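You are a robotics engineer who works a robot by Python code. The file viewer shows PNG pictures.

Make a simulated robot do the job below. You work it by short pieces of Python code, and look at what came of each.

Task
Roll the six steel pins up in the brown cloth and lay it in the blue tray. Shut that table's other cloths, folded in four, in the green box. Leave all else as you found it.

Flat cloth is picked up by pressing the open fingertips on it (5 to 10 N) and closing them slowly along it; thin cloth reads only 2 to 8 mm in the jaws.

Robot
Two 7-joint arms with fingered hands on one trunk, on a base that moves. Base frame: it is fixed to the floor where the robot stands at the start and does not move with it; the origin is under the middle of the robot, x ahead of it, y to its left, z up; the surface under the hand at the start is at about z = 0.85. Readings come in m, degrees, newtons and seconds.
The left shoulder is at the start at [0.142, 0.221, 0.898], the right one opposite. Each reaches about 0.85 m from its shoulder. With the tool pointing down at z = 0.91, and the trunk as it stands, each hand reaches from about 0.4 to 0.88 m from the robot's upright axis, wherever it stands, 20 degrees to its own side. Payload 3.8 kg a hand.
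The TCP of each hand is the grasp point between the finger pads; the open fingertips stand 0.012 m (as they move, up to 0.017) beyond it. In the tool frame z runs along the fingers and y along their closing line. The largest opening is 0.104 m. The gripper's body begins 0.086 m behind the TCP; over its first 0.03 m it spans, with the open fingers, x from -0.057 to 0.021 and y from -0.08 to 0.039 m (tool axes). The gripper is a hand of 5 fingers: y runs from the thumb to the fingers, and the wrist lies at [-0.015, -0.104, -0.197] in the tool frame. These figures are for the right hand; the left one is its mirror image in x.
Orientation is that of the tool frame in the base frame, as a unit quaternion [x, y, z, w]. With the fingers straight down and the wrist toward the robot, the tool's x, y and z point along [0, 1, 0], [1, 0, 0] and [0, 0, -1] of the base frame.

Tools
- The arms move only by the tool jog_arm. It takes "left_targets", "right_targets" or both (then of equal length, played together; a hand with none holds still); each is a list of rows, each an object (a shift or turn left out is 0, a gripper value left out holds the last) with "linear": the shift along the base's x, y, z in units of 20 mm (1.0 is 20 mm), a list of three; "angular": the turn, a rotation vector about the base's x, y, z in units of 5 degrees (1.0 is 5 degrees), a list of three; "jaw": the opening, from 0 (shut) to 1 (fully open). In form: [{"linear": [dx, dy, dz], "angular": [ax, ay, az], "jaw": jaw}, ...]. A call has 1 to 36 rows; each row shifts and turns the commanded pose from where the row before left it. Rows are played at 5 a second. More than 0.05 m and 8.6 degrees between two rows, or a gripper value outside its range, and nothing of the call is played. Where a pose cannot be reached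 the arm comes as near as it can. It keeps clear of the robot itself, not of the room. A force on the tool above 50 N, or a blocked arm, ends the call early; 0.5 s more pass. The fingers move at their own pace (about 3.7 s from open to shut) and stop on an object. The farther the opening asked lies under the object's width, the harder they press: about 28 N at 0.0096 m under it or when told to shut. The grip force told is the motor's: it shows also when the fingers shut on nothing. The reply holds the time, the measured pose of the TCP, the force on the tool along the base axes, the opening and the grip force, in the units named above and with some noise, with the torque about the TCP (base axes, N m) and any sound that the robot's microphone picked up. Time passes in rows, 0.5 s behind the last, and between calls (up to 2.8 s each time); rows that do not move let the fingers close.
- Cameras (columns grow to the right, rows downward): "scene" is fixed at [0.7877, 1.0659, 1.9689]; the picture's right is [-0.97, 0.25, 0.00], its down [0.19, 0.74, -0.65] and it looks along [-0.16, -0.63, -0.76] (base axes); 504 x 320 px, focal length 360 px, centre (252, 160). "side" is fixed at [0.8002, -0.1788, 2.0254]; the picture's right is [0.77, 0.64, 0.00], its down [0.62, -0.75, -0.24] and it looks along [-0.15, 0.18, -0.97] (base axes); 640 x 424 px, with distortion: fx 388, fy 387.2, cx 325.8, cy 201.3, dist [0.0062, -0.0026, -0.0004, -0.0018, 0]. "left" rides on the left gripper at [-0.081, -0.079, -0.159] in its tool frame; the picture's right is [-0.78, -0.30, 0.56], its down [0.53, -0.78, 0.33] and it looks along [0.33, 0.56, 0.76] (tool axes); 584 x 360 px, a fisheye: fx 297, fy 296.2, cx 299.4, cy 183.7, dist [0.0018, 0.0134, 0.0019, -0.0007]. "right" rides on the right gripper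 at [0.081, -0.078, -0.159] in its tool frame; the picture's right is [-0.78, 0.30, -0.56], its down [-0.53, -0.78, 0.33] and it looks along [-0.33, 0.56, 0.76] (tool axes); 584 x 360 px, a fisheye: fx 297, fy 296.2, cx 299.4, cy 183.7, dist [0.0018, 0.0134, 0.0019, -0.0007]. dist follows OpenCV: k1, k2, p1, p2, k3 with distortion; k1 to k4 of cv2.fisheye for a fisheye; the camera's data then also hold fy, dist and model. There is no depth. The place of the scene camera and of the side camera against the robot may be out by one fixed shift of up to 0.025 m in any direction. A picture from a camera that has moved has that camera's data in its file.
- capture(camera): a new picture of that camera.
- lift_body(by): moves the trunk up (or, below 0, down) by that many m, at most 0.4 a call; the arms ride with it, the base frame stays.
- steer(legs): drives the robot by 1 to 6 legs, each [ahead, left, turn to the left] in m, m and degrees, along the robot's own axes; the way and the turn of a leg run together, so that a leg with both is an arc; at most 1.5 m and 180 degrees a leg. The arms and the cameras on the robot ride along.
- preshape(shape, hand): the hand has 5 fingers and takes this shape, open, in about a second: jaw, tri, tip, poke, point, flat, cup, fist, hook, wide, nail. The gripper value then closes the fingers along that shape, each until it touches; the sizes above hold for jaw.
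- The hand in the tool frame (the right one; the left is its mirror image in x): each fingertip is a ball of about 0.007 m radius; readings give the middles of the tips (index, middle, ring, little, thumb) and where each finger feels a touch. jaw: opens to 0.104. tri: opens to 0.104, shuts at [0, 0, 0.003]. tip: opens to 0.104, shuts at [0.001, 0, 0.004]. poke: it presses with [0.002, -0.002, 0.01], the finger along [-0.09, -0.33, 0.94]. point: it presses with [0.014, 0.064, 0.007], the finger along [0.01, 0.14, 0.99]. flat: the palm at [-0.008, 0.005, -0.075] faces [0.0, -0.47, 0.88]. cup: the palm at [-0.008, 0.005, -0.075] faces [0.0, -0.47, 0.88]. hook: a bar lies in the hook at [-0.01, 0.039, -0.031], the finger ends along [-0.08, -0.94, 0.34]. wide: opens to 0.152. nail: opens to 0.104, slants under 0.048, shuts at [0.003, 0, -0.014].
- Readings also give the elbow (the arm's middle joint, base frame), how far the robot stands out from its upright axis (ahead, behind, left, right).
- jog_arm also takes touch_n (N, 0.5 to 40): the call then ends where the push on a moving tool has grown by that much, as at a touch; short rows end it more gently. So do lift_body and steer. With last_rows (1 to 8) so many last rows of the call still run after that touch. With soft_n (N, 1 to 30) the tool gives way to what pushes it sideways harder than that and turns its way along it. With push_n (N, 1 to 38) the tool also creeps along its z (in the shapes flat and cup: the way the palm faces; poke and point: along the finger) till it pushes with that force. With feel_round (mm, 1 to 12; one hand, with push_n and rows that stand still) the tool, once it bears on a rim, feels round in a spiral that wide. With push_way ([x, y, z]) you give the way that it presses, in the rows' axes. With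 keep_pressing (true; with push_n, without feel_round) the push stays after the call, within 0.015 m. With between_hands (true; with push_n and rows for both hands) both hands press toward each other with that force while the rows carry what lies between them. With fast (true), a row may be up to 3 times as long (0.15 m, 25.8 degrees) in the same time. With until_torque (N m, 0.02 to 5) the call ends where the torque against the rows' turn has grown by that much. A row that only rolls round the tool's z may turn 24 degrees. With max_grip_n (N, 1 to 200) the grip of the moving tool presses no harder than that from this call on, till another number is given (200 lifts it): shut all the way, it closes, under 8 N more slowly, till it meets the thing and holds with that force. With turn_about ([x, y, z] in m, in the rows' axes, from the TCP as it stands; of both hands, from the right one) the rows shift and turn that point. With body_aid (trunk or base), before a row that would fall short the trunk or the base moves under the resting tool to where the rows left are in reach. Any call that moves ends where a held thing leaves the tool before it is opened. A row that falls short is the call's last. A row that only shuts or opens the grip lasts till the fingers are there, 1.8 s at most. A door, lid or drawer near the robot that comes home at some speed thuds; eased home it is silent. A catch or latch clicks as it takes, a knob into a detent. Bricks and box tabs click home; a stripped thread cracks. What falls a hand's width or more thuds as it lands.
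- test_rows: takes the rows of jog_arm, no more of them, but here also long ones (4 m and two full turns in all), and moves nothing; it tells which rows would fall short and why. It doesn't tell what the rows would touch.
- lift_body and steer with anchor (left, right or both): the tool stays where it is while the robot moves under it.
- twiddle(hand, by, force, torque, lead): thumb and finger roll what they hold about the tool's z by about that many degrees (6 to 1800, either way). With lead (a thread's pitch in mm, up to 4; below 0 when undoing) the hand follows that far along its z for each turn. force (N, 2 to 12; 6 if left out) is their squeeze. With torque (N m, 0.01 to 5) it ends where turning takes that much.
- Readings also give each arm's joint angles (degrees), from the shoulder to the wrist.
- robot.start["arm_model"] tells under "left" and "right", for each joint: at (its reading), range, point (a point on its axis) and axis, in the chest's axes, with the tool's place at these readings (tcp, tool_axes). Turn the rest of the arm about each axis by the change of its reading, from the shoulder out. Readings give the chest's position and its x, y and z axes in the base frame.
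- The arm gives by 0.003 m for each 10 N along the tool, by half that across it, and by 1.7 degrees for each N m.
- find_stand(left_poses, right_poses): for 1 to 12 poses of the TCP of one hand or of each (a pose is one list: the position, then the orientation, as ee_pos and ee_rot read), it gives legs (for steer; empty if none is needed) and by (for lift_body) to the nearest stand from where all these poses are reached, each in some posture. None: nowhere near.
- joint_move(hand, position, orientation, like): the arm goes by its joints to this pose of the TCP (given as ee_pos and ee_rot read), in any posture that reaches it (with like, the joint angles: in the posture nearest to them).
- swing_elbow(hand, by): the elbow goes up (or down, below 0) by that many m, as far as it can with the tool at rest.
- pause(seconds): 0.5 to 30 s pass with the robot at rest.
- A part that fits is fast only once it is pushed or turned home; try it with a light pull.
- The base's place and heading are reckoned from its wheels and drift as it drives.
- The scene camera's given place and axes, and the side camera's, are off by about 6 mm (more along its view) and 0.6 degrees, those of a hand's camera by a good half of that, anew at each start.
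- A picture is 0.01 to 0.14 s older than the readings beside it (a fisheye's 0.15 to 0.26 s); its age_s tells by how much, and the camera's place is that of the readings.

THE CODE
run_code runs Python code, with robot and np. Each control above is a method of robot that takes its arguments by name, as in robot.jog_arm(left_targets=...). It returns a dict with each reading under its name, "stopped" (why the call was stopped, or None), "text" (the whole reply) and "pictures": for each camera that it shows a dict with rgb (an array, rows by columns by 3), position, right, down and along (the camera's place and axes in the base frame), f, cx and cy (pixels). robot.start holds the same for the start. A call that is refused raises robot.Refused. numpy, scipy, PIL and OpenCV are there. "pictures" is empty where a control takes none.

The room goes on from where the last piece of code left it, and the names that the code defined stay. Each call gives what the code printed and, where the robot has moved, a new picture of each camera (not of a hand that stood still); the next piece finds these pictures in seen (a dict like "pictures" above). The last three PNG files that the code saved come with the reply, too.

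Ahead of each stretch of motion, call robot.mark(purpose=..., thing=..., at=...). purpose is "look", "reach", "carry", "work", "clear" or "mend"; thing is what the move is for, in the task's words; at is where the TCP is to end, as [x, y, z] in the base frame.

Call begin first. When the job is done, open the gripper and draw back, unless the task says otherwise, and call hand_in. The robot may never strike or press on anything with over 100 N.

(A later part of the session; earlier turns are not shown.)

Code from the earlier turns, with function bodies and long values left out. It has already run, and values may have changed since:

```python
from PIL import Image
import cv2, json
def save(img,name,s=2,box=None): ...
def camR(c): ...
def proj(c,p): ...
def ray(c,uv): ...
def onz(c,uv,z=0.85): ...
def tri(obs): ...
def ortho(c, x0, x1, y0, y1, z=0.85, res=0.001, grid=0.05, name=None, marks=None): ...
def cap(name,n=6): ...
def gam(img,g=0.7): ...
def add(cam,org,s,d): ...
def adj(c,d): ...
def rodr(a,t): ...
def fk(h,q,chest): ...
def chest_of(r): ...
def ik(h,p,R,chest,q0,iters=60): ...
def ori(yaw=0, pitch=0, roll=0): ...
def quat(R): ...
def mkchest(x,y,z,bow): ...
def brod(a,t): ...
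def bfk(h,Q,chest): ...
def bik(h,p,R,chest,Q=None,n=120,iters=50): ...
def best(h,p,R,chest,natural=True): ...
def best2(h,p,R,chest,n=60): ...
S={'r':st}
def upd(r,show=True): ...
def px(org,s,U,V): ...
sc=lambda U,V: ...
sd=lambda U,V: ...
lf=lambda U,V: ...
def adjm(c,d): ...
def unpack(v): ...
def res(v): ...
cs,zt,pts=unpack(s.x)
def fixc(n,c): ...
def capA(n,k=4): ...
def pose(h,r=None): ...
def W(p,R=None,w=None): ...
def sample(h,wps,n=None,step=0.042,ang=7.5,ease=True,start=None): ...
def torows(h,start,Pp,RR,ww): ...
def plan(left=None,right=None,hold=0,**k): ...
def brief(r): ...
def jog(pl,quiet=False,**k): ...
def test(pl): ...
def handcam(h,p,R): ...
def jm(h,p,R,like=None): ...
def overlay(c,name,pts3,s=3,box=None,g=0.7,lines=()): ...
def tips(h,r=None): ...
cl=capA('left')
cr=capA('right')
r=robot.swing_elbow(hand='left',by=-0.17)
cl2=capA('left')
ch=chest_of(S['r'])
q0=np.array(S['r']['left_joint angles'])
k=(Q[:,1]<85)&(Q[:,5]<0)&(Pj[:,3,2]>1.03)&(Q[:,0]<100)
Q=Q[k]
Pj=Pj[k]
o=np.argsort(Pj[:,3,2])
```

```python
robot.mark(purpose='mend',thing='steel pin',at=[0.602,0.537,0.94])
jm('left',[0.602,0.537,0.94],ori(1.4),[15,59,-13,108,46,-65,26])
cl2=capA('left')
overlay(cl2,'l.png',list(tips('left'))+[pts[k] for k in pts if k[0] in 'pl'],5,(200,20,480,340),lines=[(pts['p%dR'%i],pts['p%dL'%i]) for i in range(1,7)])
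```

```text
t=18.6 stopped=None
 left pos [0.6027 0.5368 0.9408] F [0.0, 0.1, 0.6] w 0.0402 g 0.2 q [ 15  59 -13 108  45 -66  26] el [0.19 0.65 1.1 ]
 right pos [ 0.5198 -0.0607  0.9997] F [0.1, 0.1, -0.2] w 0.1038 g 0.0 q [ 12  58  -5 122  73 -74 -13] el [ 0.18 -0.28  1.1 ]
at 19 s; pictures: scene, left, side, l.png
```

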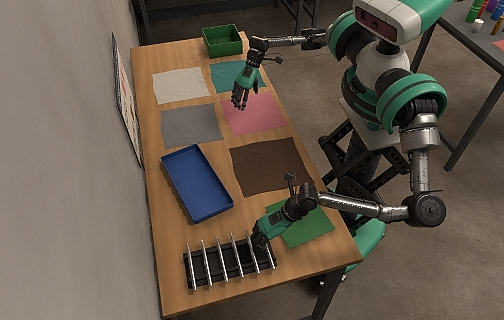

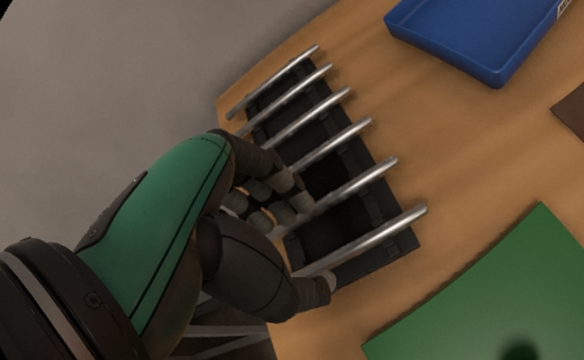

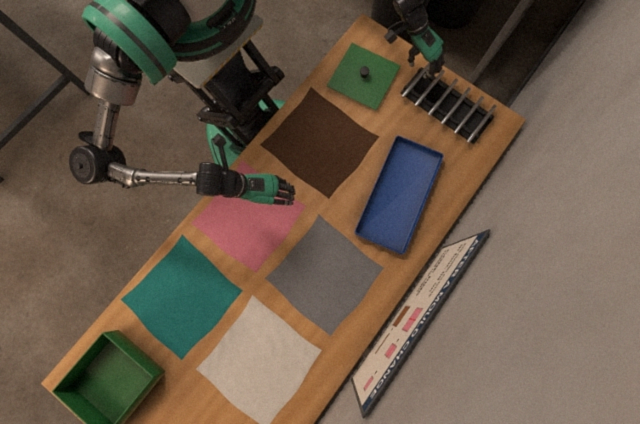

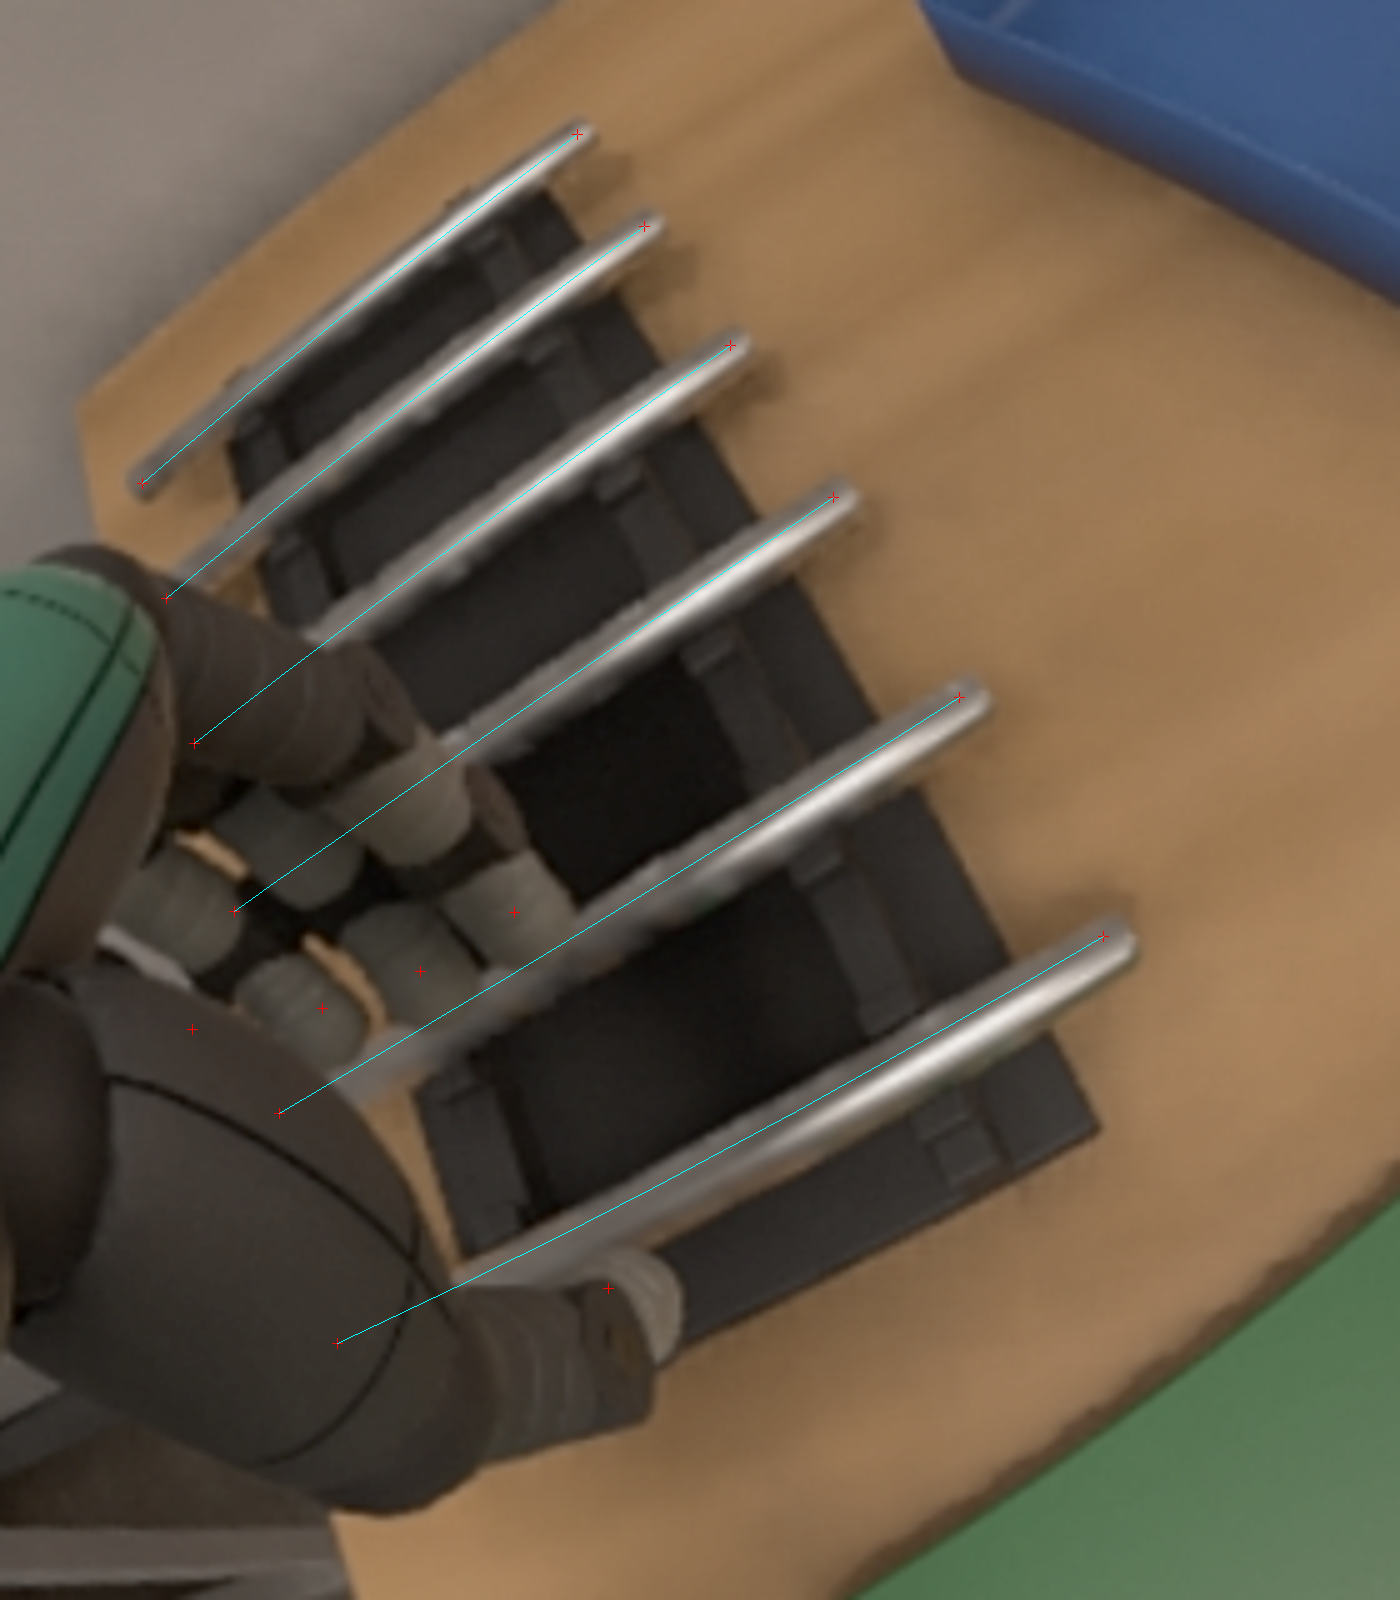

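```python
for z in (0.879,0.881,0.883):
    print(z,[onz(cl2,px((200,20),5,*u),z)[:2].round(4).tolist() for u in [(1122,940),(975,695),(846,493),(740,340),(654,221),(588,129),(138,487)]])
robot.mark(purpose='reach',thing='steel pin',at=[0.603,0.541,0.882])
r=jog(plan(left=[W([0.603,0.541,0.882],ori(1.4),0.03)],step=0.02))
r=jog({'left_targets':[{'jaw':0.0}]},max_grip_n=12)
```

```text
0.879 [[0.6036, 0.4631], [0.6546, 0.4647], [0.7068, 0.4659], [0.7575, 0.4674], [0.8078, 0.4687], [0.8557, 0.4694], [0.8541, 0.63]]
0.881 [[0.6029, 0.463], [0.6534, 0.4646], [0.7051, 0.4658], [0.7555, 0.4672], [0.8052, 0.4686], [0.8528, 0.4693], [0.8512, 0.6284]]
0.883 [[0.6022, 0.4629], [0.6522, 0.4645], [0.7035, 0.4657], [0.7534, 0.4671], [0.8027, 0.4685], [0.8498, 0.4691], [0.8482, 0.6268]]
t=20.0 stopped=None
 left pos [0.6027 0.5413 0.8812] F [-0.1, 0.0, 0.2] w 0.0293 g 0.0 q [ 12  55 -16 102  41 -58  24] el [0.18 0.64 1.08]
 right pos [ 0.5198 -0.0607  0.9996] F [0.1, 0.2, -0.2] w 0.1038 g 0.0 q [ 12  58  -5 122  73 -74 -13] el [ 0.18 -0.28  1.1 ]
  | left joints allow a turn about the tool's z of: [140.0, -180.0]
t=22.0 stopped=None
 left pos [0.6032 0.5411 0.8817] F [1.5, -0.3, 0.8] w 0.0102 g 11.8 q [ 12  55 -16 102  42 -58  24] el [0.18 0.64 1.08]
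 right pos [ 0.52   -0.0609  0.9995] F [-0.1, 0.2, -0.2] w 0.1038 g 0.0 q [ 12  58  -5 122  73 -74 -13] el [ 0.18 -0.28  1.1 ]
  | left_mean force: [0.92, -0.06, 0.67]
  | left_touch: [[-0.0061, 0.0094, 0.0044], [0.0114, 0.0096, 0.0054], [0.0273, 0.0078, 0.0027], -, [0.0001, -0.0027, 0.004]]
  | right_mean force: [0.0, 0.17, -0.18]
  | left joints allow a turn about the tool's z of: [140.0, -180.0]
at 22 s; pictures: scene, left, side
```

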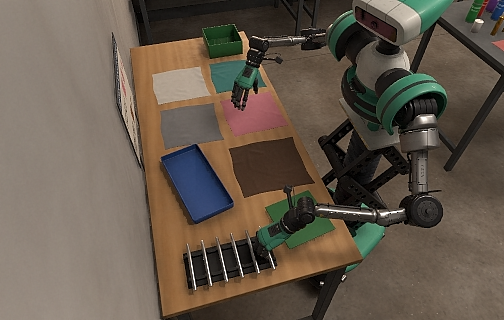

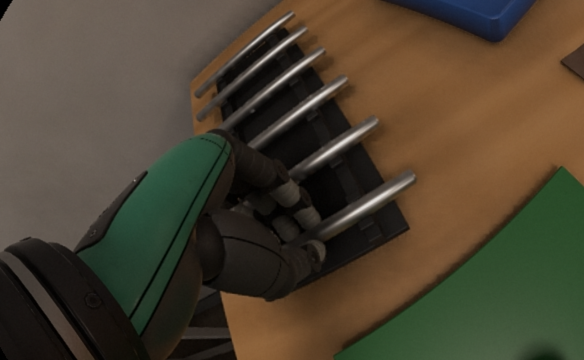

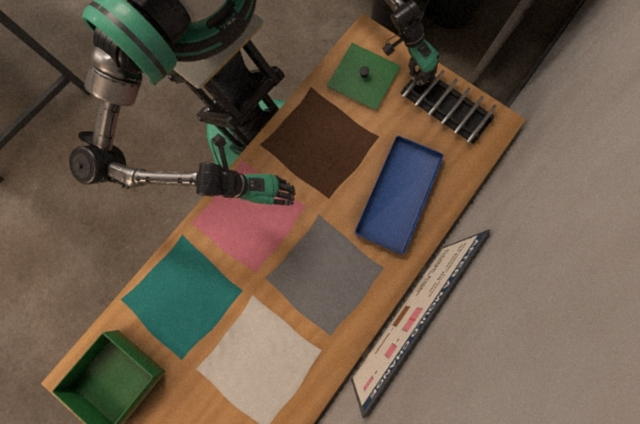

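```python
print(S['r']['left_fingertips'])
robot.mark(purpose='carry',thing='steel pin',at=[0.489,0.183,0.865])
pl=plan(left=[W([0.603,0.541,0.905]),W([0.585,0.49,0.93]),W([0.505,0.235,0.915]),W([0.489,0.183,0.877],ori(1.2))])
r=jog(pl)
```

```text
[[-0.0048, 0.0135, 0.0033], [0.011, 0.0134, 0.0025], [0.0271, 0.0136, 0.0012], [0.0419, 0.0114, -0.012], [0.0001, -0.0083, 0.0023]]
t=22.9 stopped=stopped in row 3 (left hand): the held thing left the tool; the commanded pose is now the measured one
 left pos [0.5854 0.492  0.928 ] F [0.2, 0.1, 0.5] w 0.0000 g 0.0 q [ 13  56 -16 114  38 -68  32] el [0.18 0.64 1.08]
 right pos [ 0.52   -0.0613  0.9996] F [0.0, 0.1, -0.1] w 0.1038 g 0.1 q [ 12  58  -5 122  73 -74 -13] el [ 0.18 -0.28  1.1 ]
  | left joints allow a turn about the tool's z of: [190.0, -70.0]
  | stopped in row 3 (left hand): the held thing left the tool; the commanded pose is now the measured one
at 23 s; pictures: scene, left, side
```

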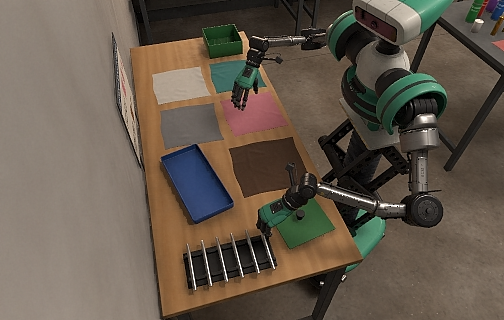

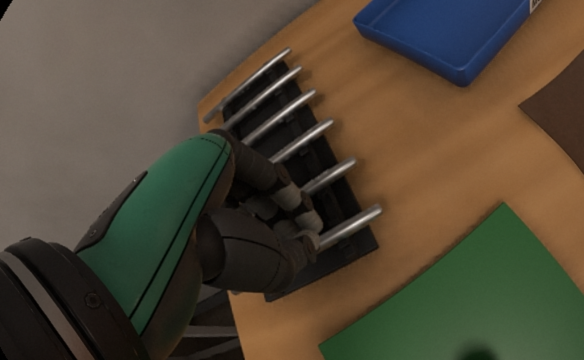

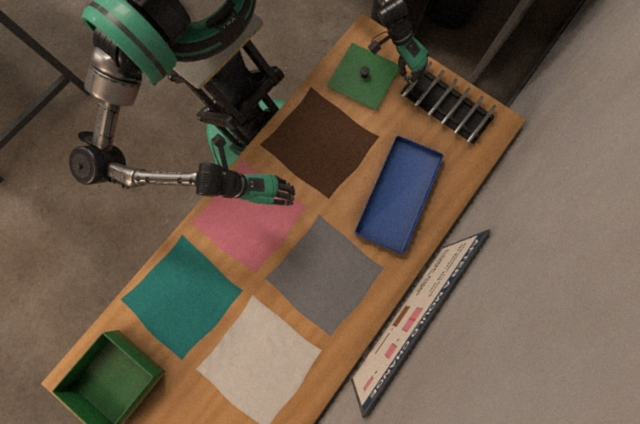

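```python
cl3=capA('left')
overlay(cl3,'l.png',[pts[k] for k in pts if k[0] in 'pl'],5,(190,30,450,310),lines=[(pts['p%dR'%i],pts['p%dL'%i]) for i in range(1,7)])
print(S['r']['left_fingertips'])
```

```text
[[-0.0063, 0.0095, 0.0039], [0.0101, 0.0081, 0.0029], [0.0276, 0.0054, 0.0009], [0.0416, 0.0066, -0.0118], [0.0005, -0.0048, 0.0026]]
at 23 s; pictures: l.png
```

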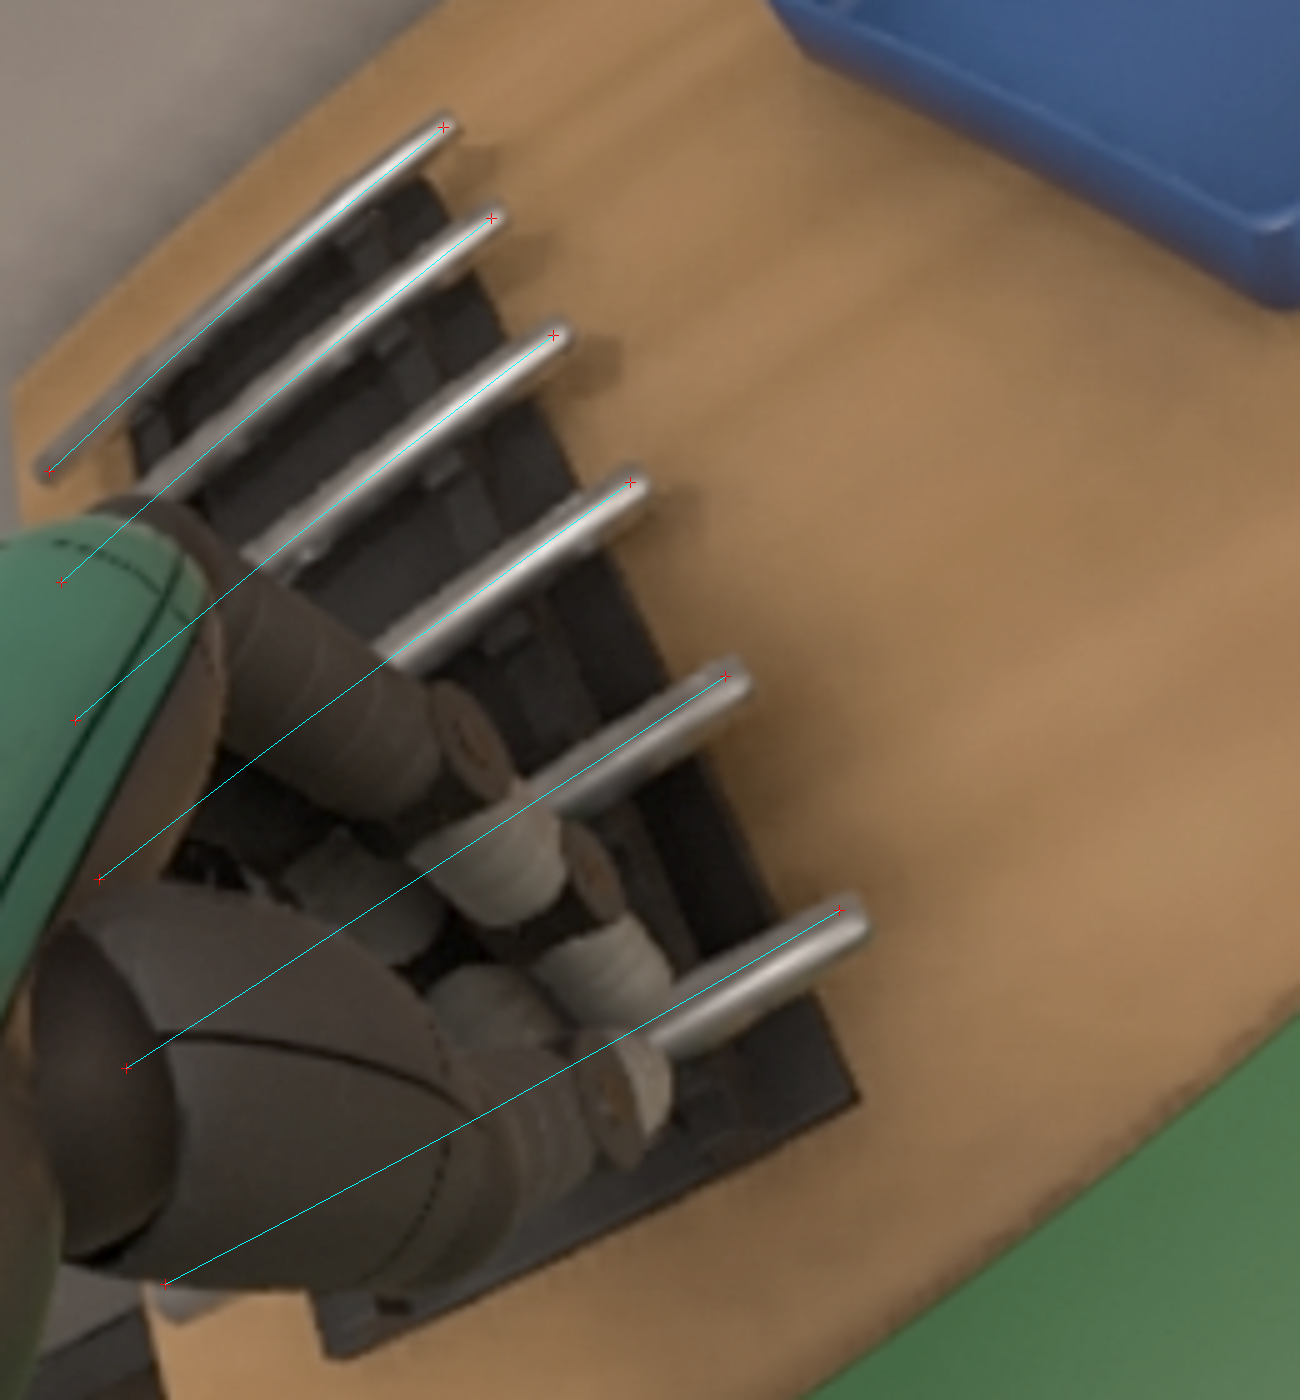

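```python
for z in (0.876,0.879):
    print(z,[onz(cl3,px((190,30),5,*u),z)[:2].round(4).tolist() for u in [(851,916),(178,1302),(735,676),(637,483),(561,333),(497,215),(450,124),(43,471)]])
robot.mark(purpose='mend',thing='steel pin',at=[0.602,0.541,0.8755])
r=jog(plan(left=[W([0.600,0.536,0.918],ori(1.4),0.032),W([0.602,0.541,0.895]),W([0.602,0.541,0.8755])],step=0.02),quiet=True)
r=jog({'left_targets':[{'jaw':0.0}]},max_grip_n=14); print(r['left_fingertips'])
```

```text
0.876 [[0.6055, 0.4655], [0.6005, 0.6251], [0.6572, 0.4668], [0.7095, 0.4682], [0.7607, 0.4692], [0.8125, 0.4708], [0.8614, 0.4715], [0.8621, 0.6346]]
0.879 [[0.6042, 0.4647], [0.5992, 0.6221], [0.6551, 0.466], [0.7066, 0.4674], [0.7572, 0.4684], [0.8082, 0.4699], [0.8564, 0.4706], [0.8571, 0.6315]]
t=27.3 stopped=None
 left pos [0.6027 0.5422 0.8751] F [1.6, 0.5, 0.1] w 0.0061 g 14.2 q [ 11  55 -16 101  41 -57  23] el [0.18 0.64 1.08]
 right pos [ 0.52   -0.0604  0.9996] F [0.1, 0.2, 0.0] w 0.1038 g 0.0 q [ 12  58  -5 122  73 -74 -13] el [ 0.18 -0.28  1.1 ]
  | left_mean force: [1.23, 0.11, 0.06]
  | left_touch: [[-0.0069, 0.0134, -0.0131], [0.013, 0.0077, -0.0039], [0.0281, 0.0099, -0.0021], [0.0439, 0.0068, -0.0073], -]
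  | right_mean force: [0.11, 0.07, 0.02]
  | left joints allow a turn about the tool's z of: [140.0, -100.0]
[[-0.0052, 0.0083, 0.0031], [0.0112, 0.0092, 0.0034], [0.0271, 0.0142, -0.0004], [0.0433, 0.0076, -0.0116], [0.0002, 0.0001, 0.0]]
at 27 s; pictures: scene, left, side
```

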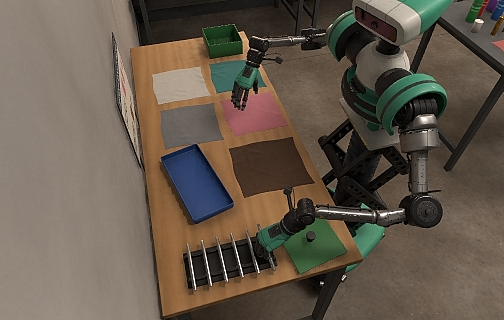

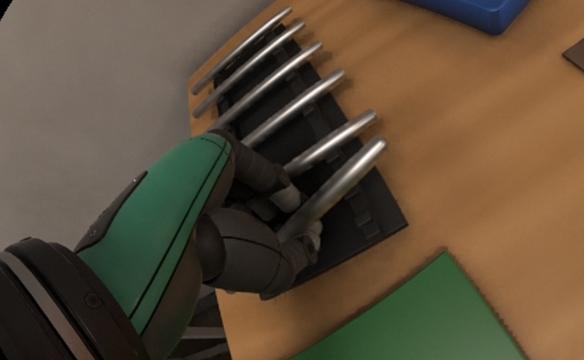

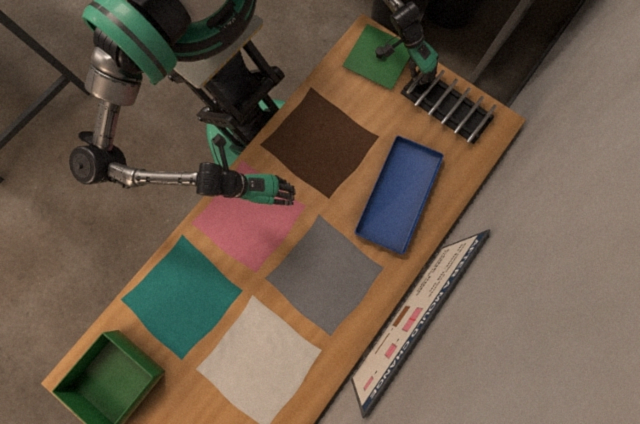

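```python
C2={k:capA(k) for k in ['left','side','scene']}
save(gam(C2['left']['rgb']),'l.png',4,(170,0,584,360))
save(gam(C2['scene']['rgb']),'scene.png',7,(170,170,370,305))
save(gam(C2['side']['rgb']),'side.png',7,(310,0,520,150))
print(S['r']['text'])
```

```text
time: 27.3
left_ee_pos: [0.6027, 0.5422, 0.8751]
left_ee_rot: [0.702, 0.713, 0.001, -0.002]
left_force: [1.6, 0.5, 0.1]
left_mean force: [1.23, 0.11, 0.06]
left_ft_torque: [0.05, -0.03, -0.08]
left_width: 0.0061
left_grasp_force: 14.2
left_shape: jaw
left_fingertips: [[-0.0052, 0.0083, 0.0031], [0.0112, 0.0092, 0.0034], [0.0271, 0.0142, -0.0004], [0.0433, 0.0076, -0.0116], [0.0002, 0.0001, 0.0]]
left_touch: [[-0.0069, 0.0134, -0.0131], [0.013, 0.0077, -0.0039], [0.0281, 0.0099, -0.0021], [0.0439, 0.0068, -0.0073], -]
left_joint angles: [11.2, 54.9, -15.9, 101.4, 41.0, -57.3, 23.4]
left_elbow: [0.179, 0.6361, 1.0789]
right_ee_pos: [0.52, -0.0604, 0.9996]
right_ee_rot: [0.383, 0.924, 0.001, -0.002]
right_force: [0.1, 0.2, 0.0]
right_mean force: [0.11, 0.07, 0.02]
right_ft_torque: [-0.02, 0.02, -0.01]
right_width: 0.1038
right_grasp_force: 0.0
right_shape: jaw
right_fingertips: [[0.006, 0.0578, 0.0038], [-0.0114, 0.0589, 0.0044], [-0.0285, 0.0602, 0.0004], [-0.0441, 0.057, -0.0192], [-0.0004, -0.0586, 0.0018]]
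right_joint angles: [11.8, 57.7, -5.3, 122.0, 73.0, -74.2, -13.2]
right_elbow: [0.1771, -0.285, 1.0959]
left joints allow a turn about the tool's z of: [140.0, -100.0]
trunk travel left (down, up): [-0.321, 0.136]
robot x, y, heading: [0.0986, 0.1826, -0.1]
stands out: [0.55, 0.39, 0.53, 0.55]
chest position: [0.0846, 0.1813, 1.2496]
chest axes: [[0.9987, -0.0024, -0.0505], [0.0024, 1.0, -0.0001], [0.0505, 0.0, 0.9987]]
at 27 s; pictures: l.png, scene.png, side.png
```

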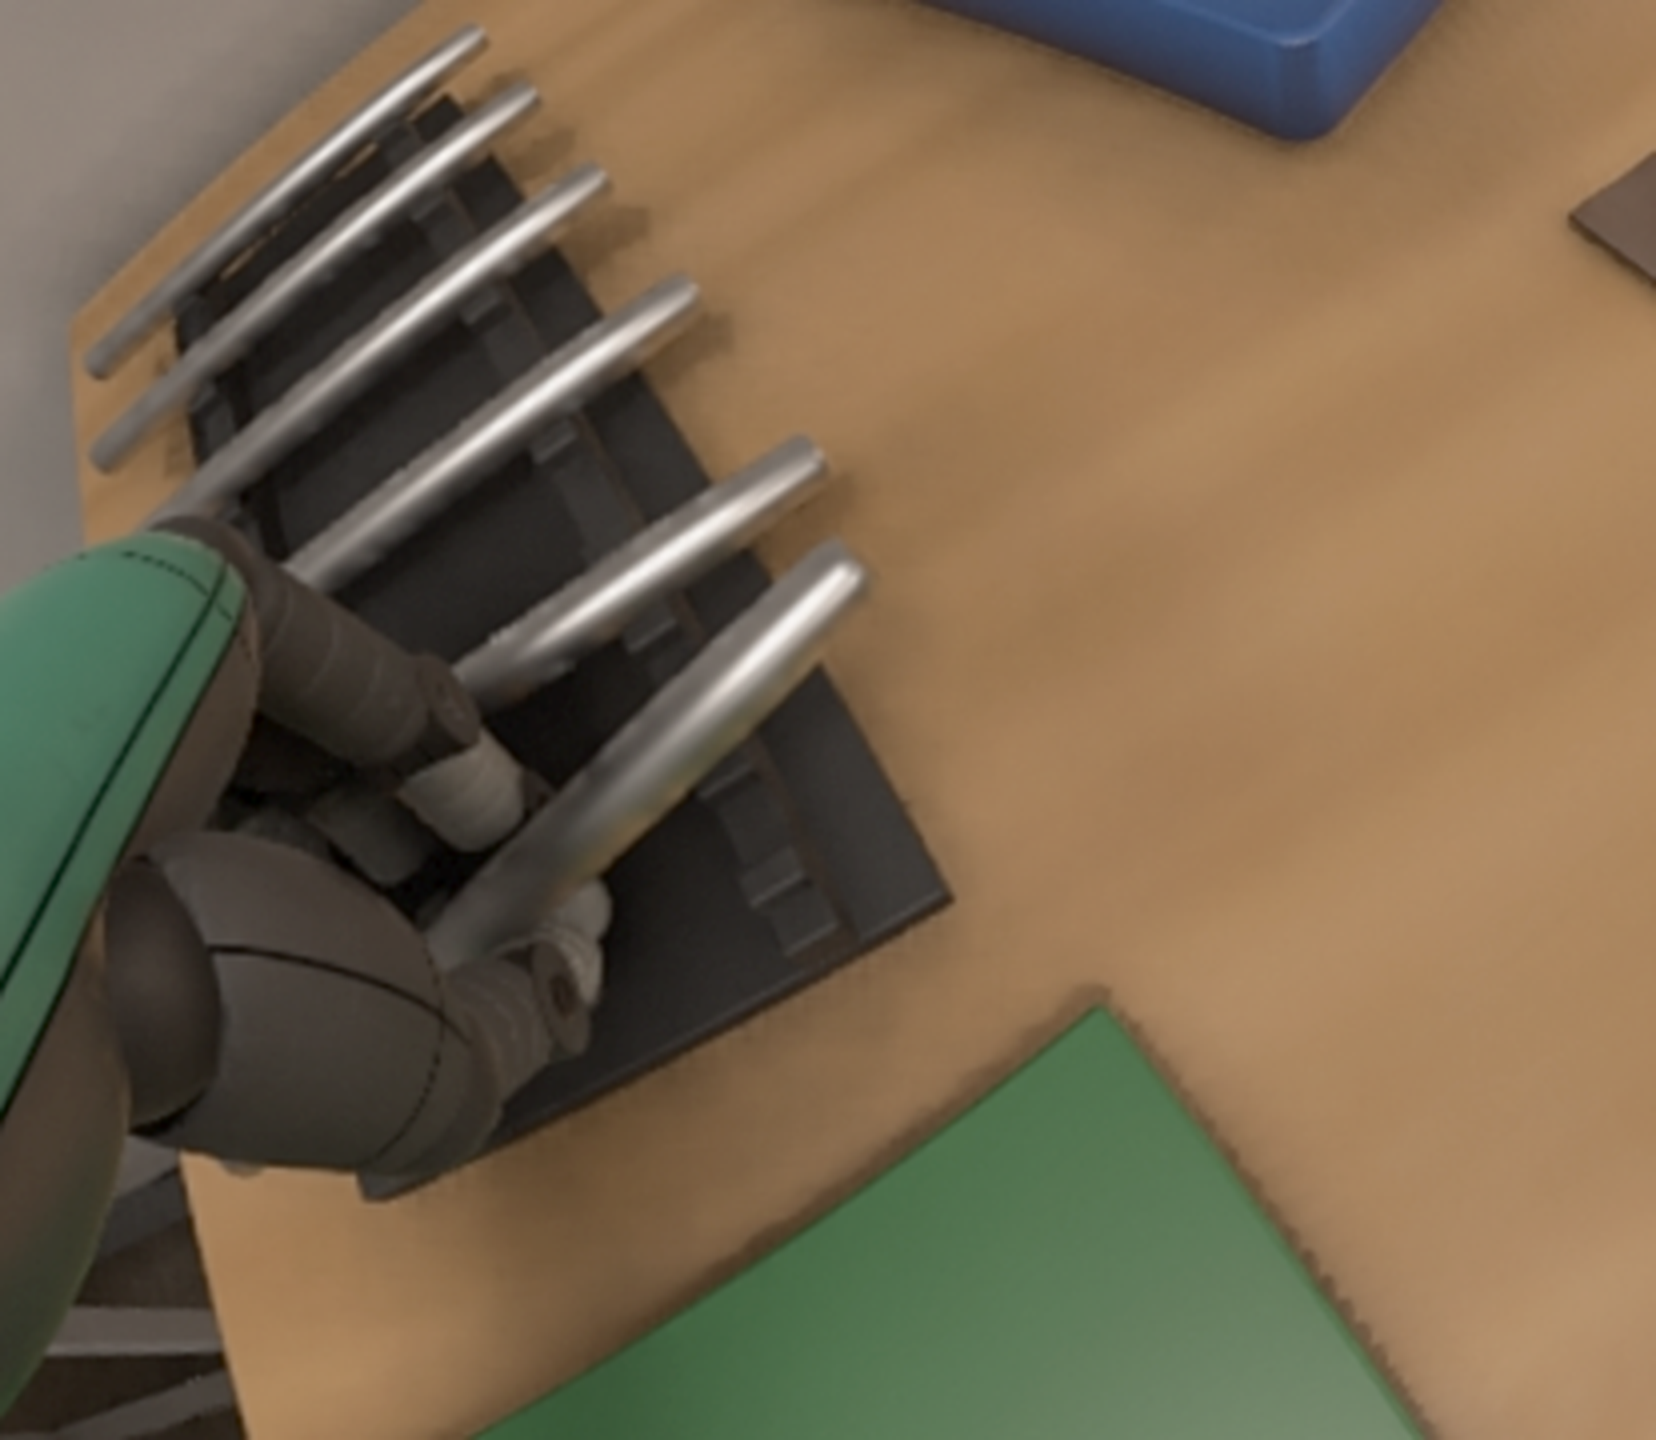

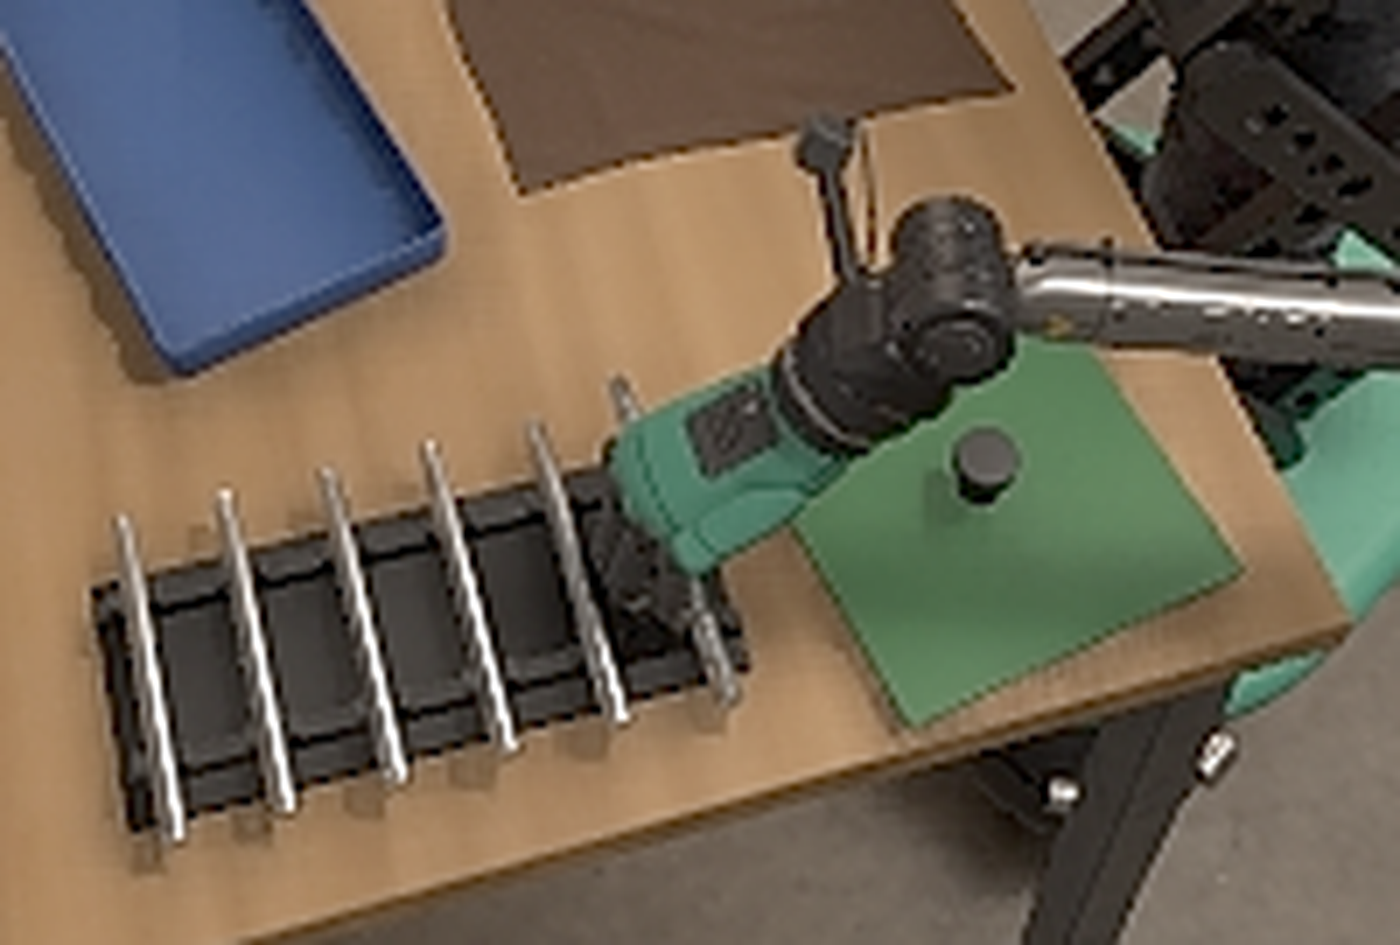

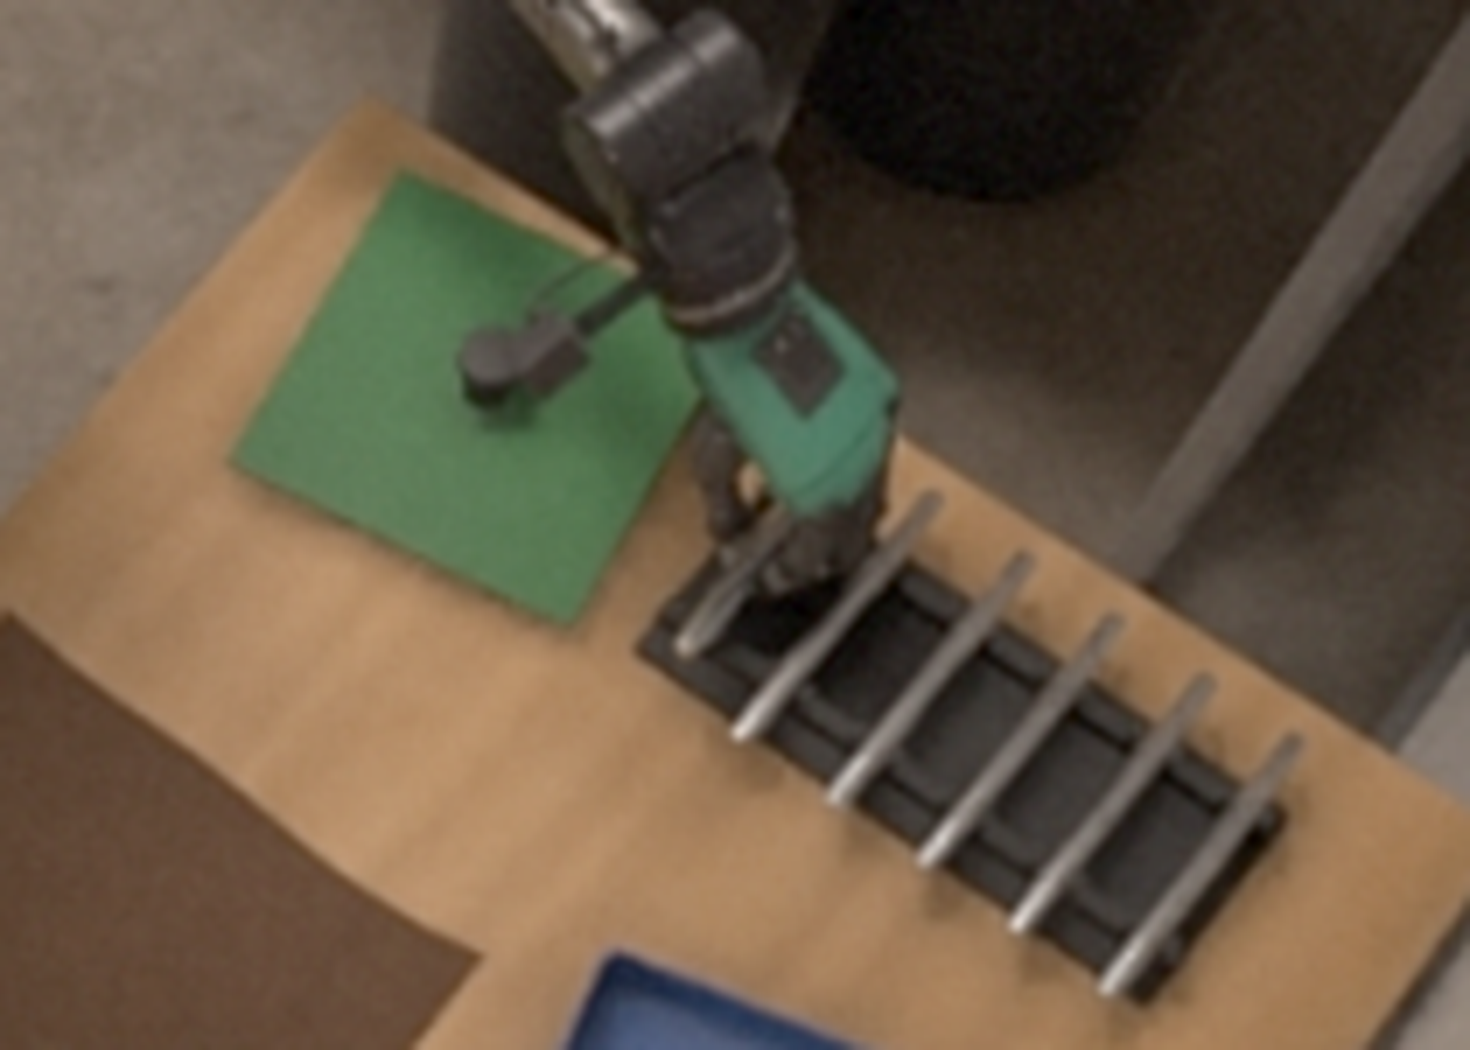

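```python
pR,e=tri([(C2['left'],px((170,0),4,845,565)),(C2['side'],px((310,0),7,686,648)),(C2['scene'],px((170,170),7,616,380))]); print(pR,e)
pL,e=tri([(C2['left'],px((170,0),4,243,1155)),(C2['scene'],px((170,170),7,729,700))]); print(pL,e,np.linalg.norm(pL-pR))
p,R=pose('left'); print((pR-p)@R,(pL-p)@R, np.degrees(np.arcsin((pR-pL)[2]/np.linalg.norm(pR-pL))))
print(tri([(C2['left'],px((170,0),4,815,452)),(C2['side'],px((310,0),7,742,733)),(C2['scene'],px((170,170),7,533,424))]))
print('knob',tri([(C2['side'],px((310,0),7,490,358)),(C2['scene'],px((170,170),7,986,455))]))
```

```text
[0.614  0.4678 0.9076] [array([-2.7, -1.3]), array([-0.3,  0.3]), array([0.3, 0.1])]
[0.5986 0.6196 0.8708] [array([ 0.2, -2.5]), array([0.6, 0.1])] 0.15687773060798135
[-0.0744  0.0101 -0.0328] [ 0.0774 -0.0029  0.0046] 13.538485114928859
(array([0.6547, 0.4651, 0.8801]), [array([-4. ,  0.7]), array([-0.4,  0.6]), array([ 0.2, -0.2])])
knob (array([0.4517, 0.5391, 0.8917]), [array([ 0., -0.]), array([0., 0.])])
at 27 s; pictures: none, as the robot has not moved
```

```python
robot.mark(purpose='carry',thing='steel pin',at=[0.489,0.183,0.865])
pl=plan(left=[W([0.603,0.542,0.895]),W([0.60,0.53,0.915]),W([0.58,0.48,0.925]),W([0.505,0.235,0.915]),W([0.489,0.183,0.879],ori(-1.5,0,0))],step=0.035)
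r=jog(pl); print(r['left_fingertips'])
```

```text
t=30.5 stopped=None
 left pos [0.4885 0.1819 0.8795] F [0.4, 0.1, -0.9] w 0.0048 g 14.3 q [ 21  20 -55 118  -4 -91  56] el [0.23 0.48 0.98]
 right pos [ 0.5198 -0.0606  0.9997] F [0.1, 0.2, 0.0] w 0.1038 g 0.1 q [ 12  58  -5 122  73 -74 -13] el [ 0.18 -0.28  1.1 ]
  | left_touch: [[-0.008, 0.0122, -0.0143], -, [0.0277, 0.0071, -0.0032], -, -]
  | left joints allow a turn about the tool's z of: [240.0, -50.0]
[[-0.0059, 0.0092, 0.002], [0.0103, 0.0072, 0.0023], [0.0274, 0.0127, 0.0003], [0.0419, 0.0083, -0.0131], [-0.0006, 0.0006, -0.0005]]
at 31 s; pictures: scene, left, side
```

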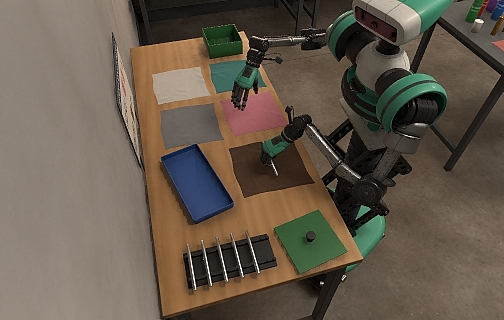

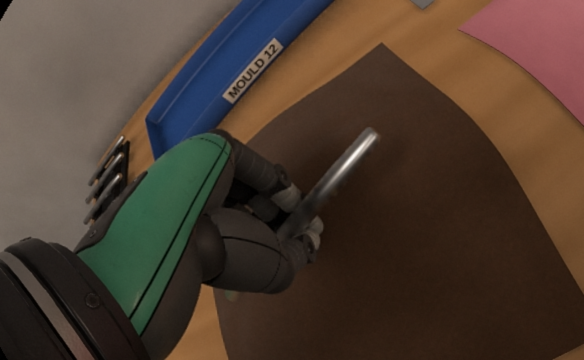

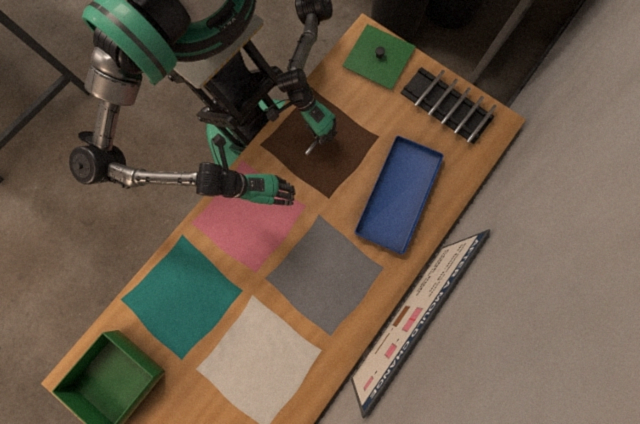

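```python
r=jog({'left_targets':[{'linear':[0,0,-0.15]}]*8},touch_n=2.5); print(r['left_fingertips'])
C2={k:capA(k) for k in ['left','right','side','scene']}
save(gam(C2['left']['rgb']),'l.png',4,(170,30,480,360))
save(gam(C2['right']['rgb']),'r.png',4,(0,0,320,220))
```

```text
t=32.7 stopped=stopped in row 8 (left hand): the force on the tool changed by as much as was asked; the commanded pose now lies on the row's line, as far along as the tool got
 left pos [0.4892 0.182  0.8598] F [-0.4, -0.1, -0.4] w 0.0050 g 14.1 q [ 20  20 -55 116  -5 -88  57] el [0.22 0.48 0.98]
 right pos [ 0.5199 -0.0606  0.9995] F [0.1, 0.1, 0.2] w 0.1038 g 0.0 q [ 12  58  -5 122  73 -74 -13] el [ 0.18 -0.28  1.1 ]
  | left_touch: [[-0.008, 0.013, -0.0139], -, [0.027, 0.006, -0.0038], -, -]
  | left joints allow a turn about the tool's z of: [240.0, -60.0]
  | stopped in row 8 (left hand): the force on the tool changed by as much as was asked; the commanded pose now lies on the row's line, as far along as the tool got
[[-0.0059, 0.0092, 0.002], [0.0103, 0.0072, 0.0023], [0.027, 0.0105, 0.0002], [0.0419, 0.0083, -0.0131], [-0.0006, 0.0006, -0.0005]]
at 33 s; pictures: scene, left, side, l.png, r.png
```

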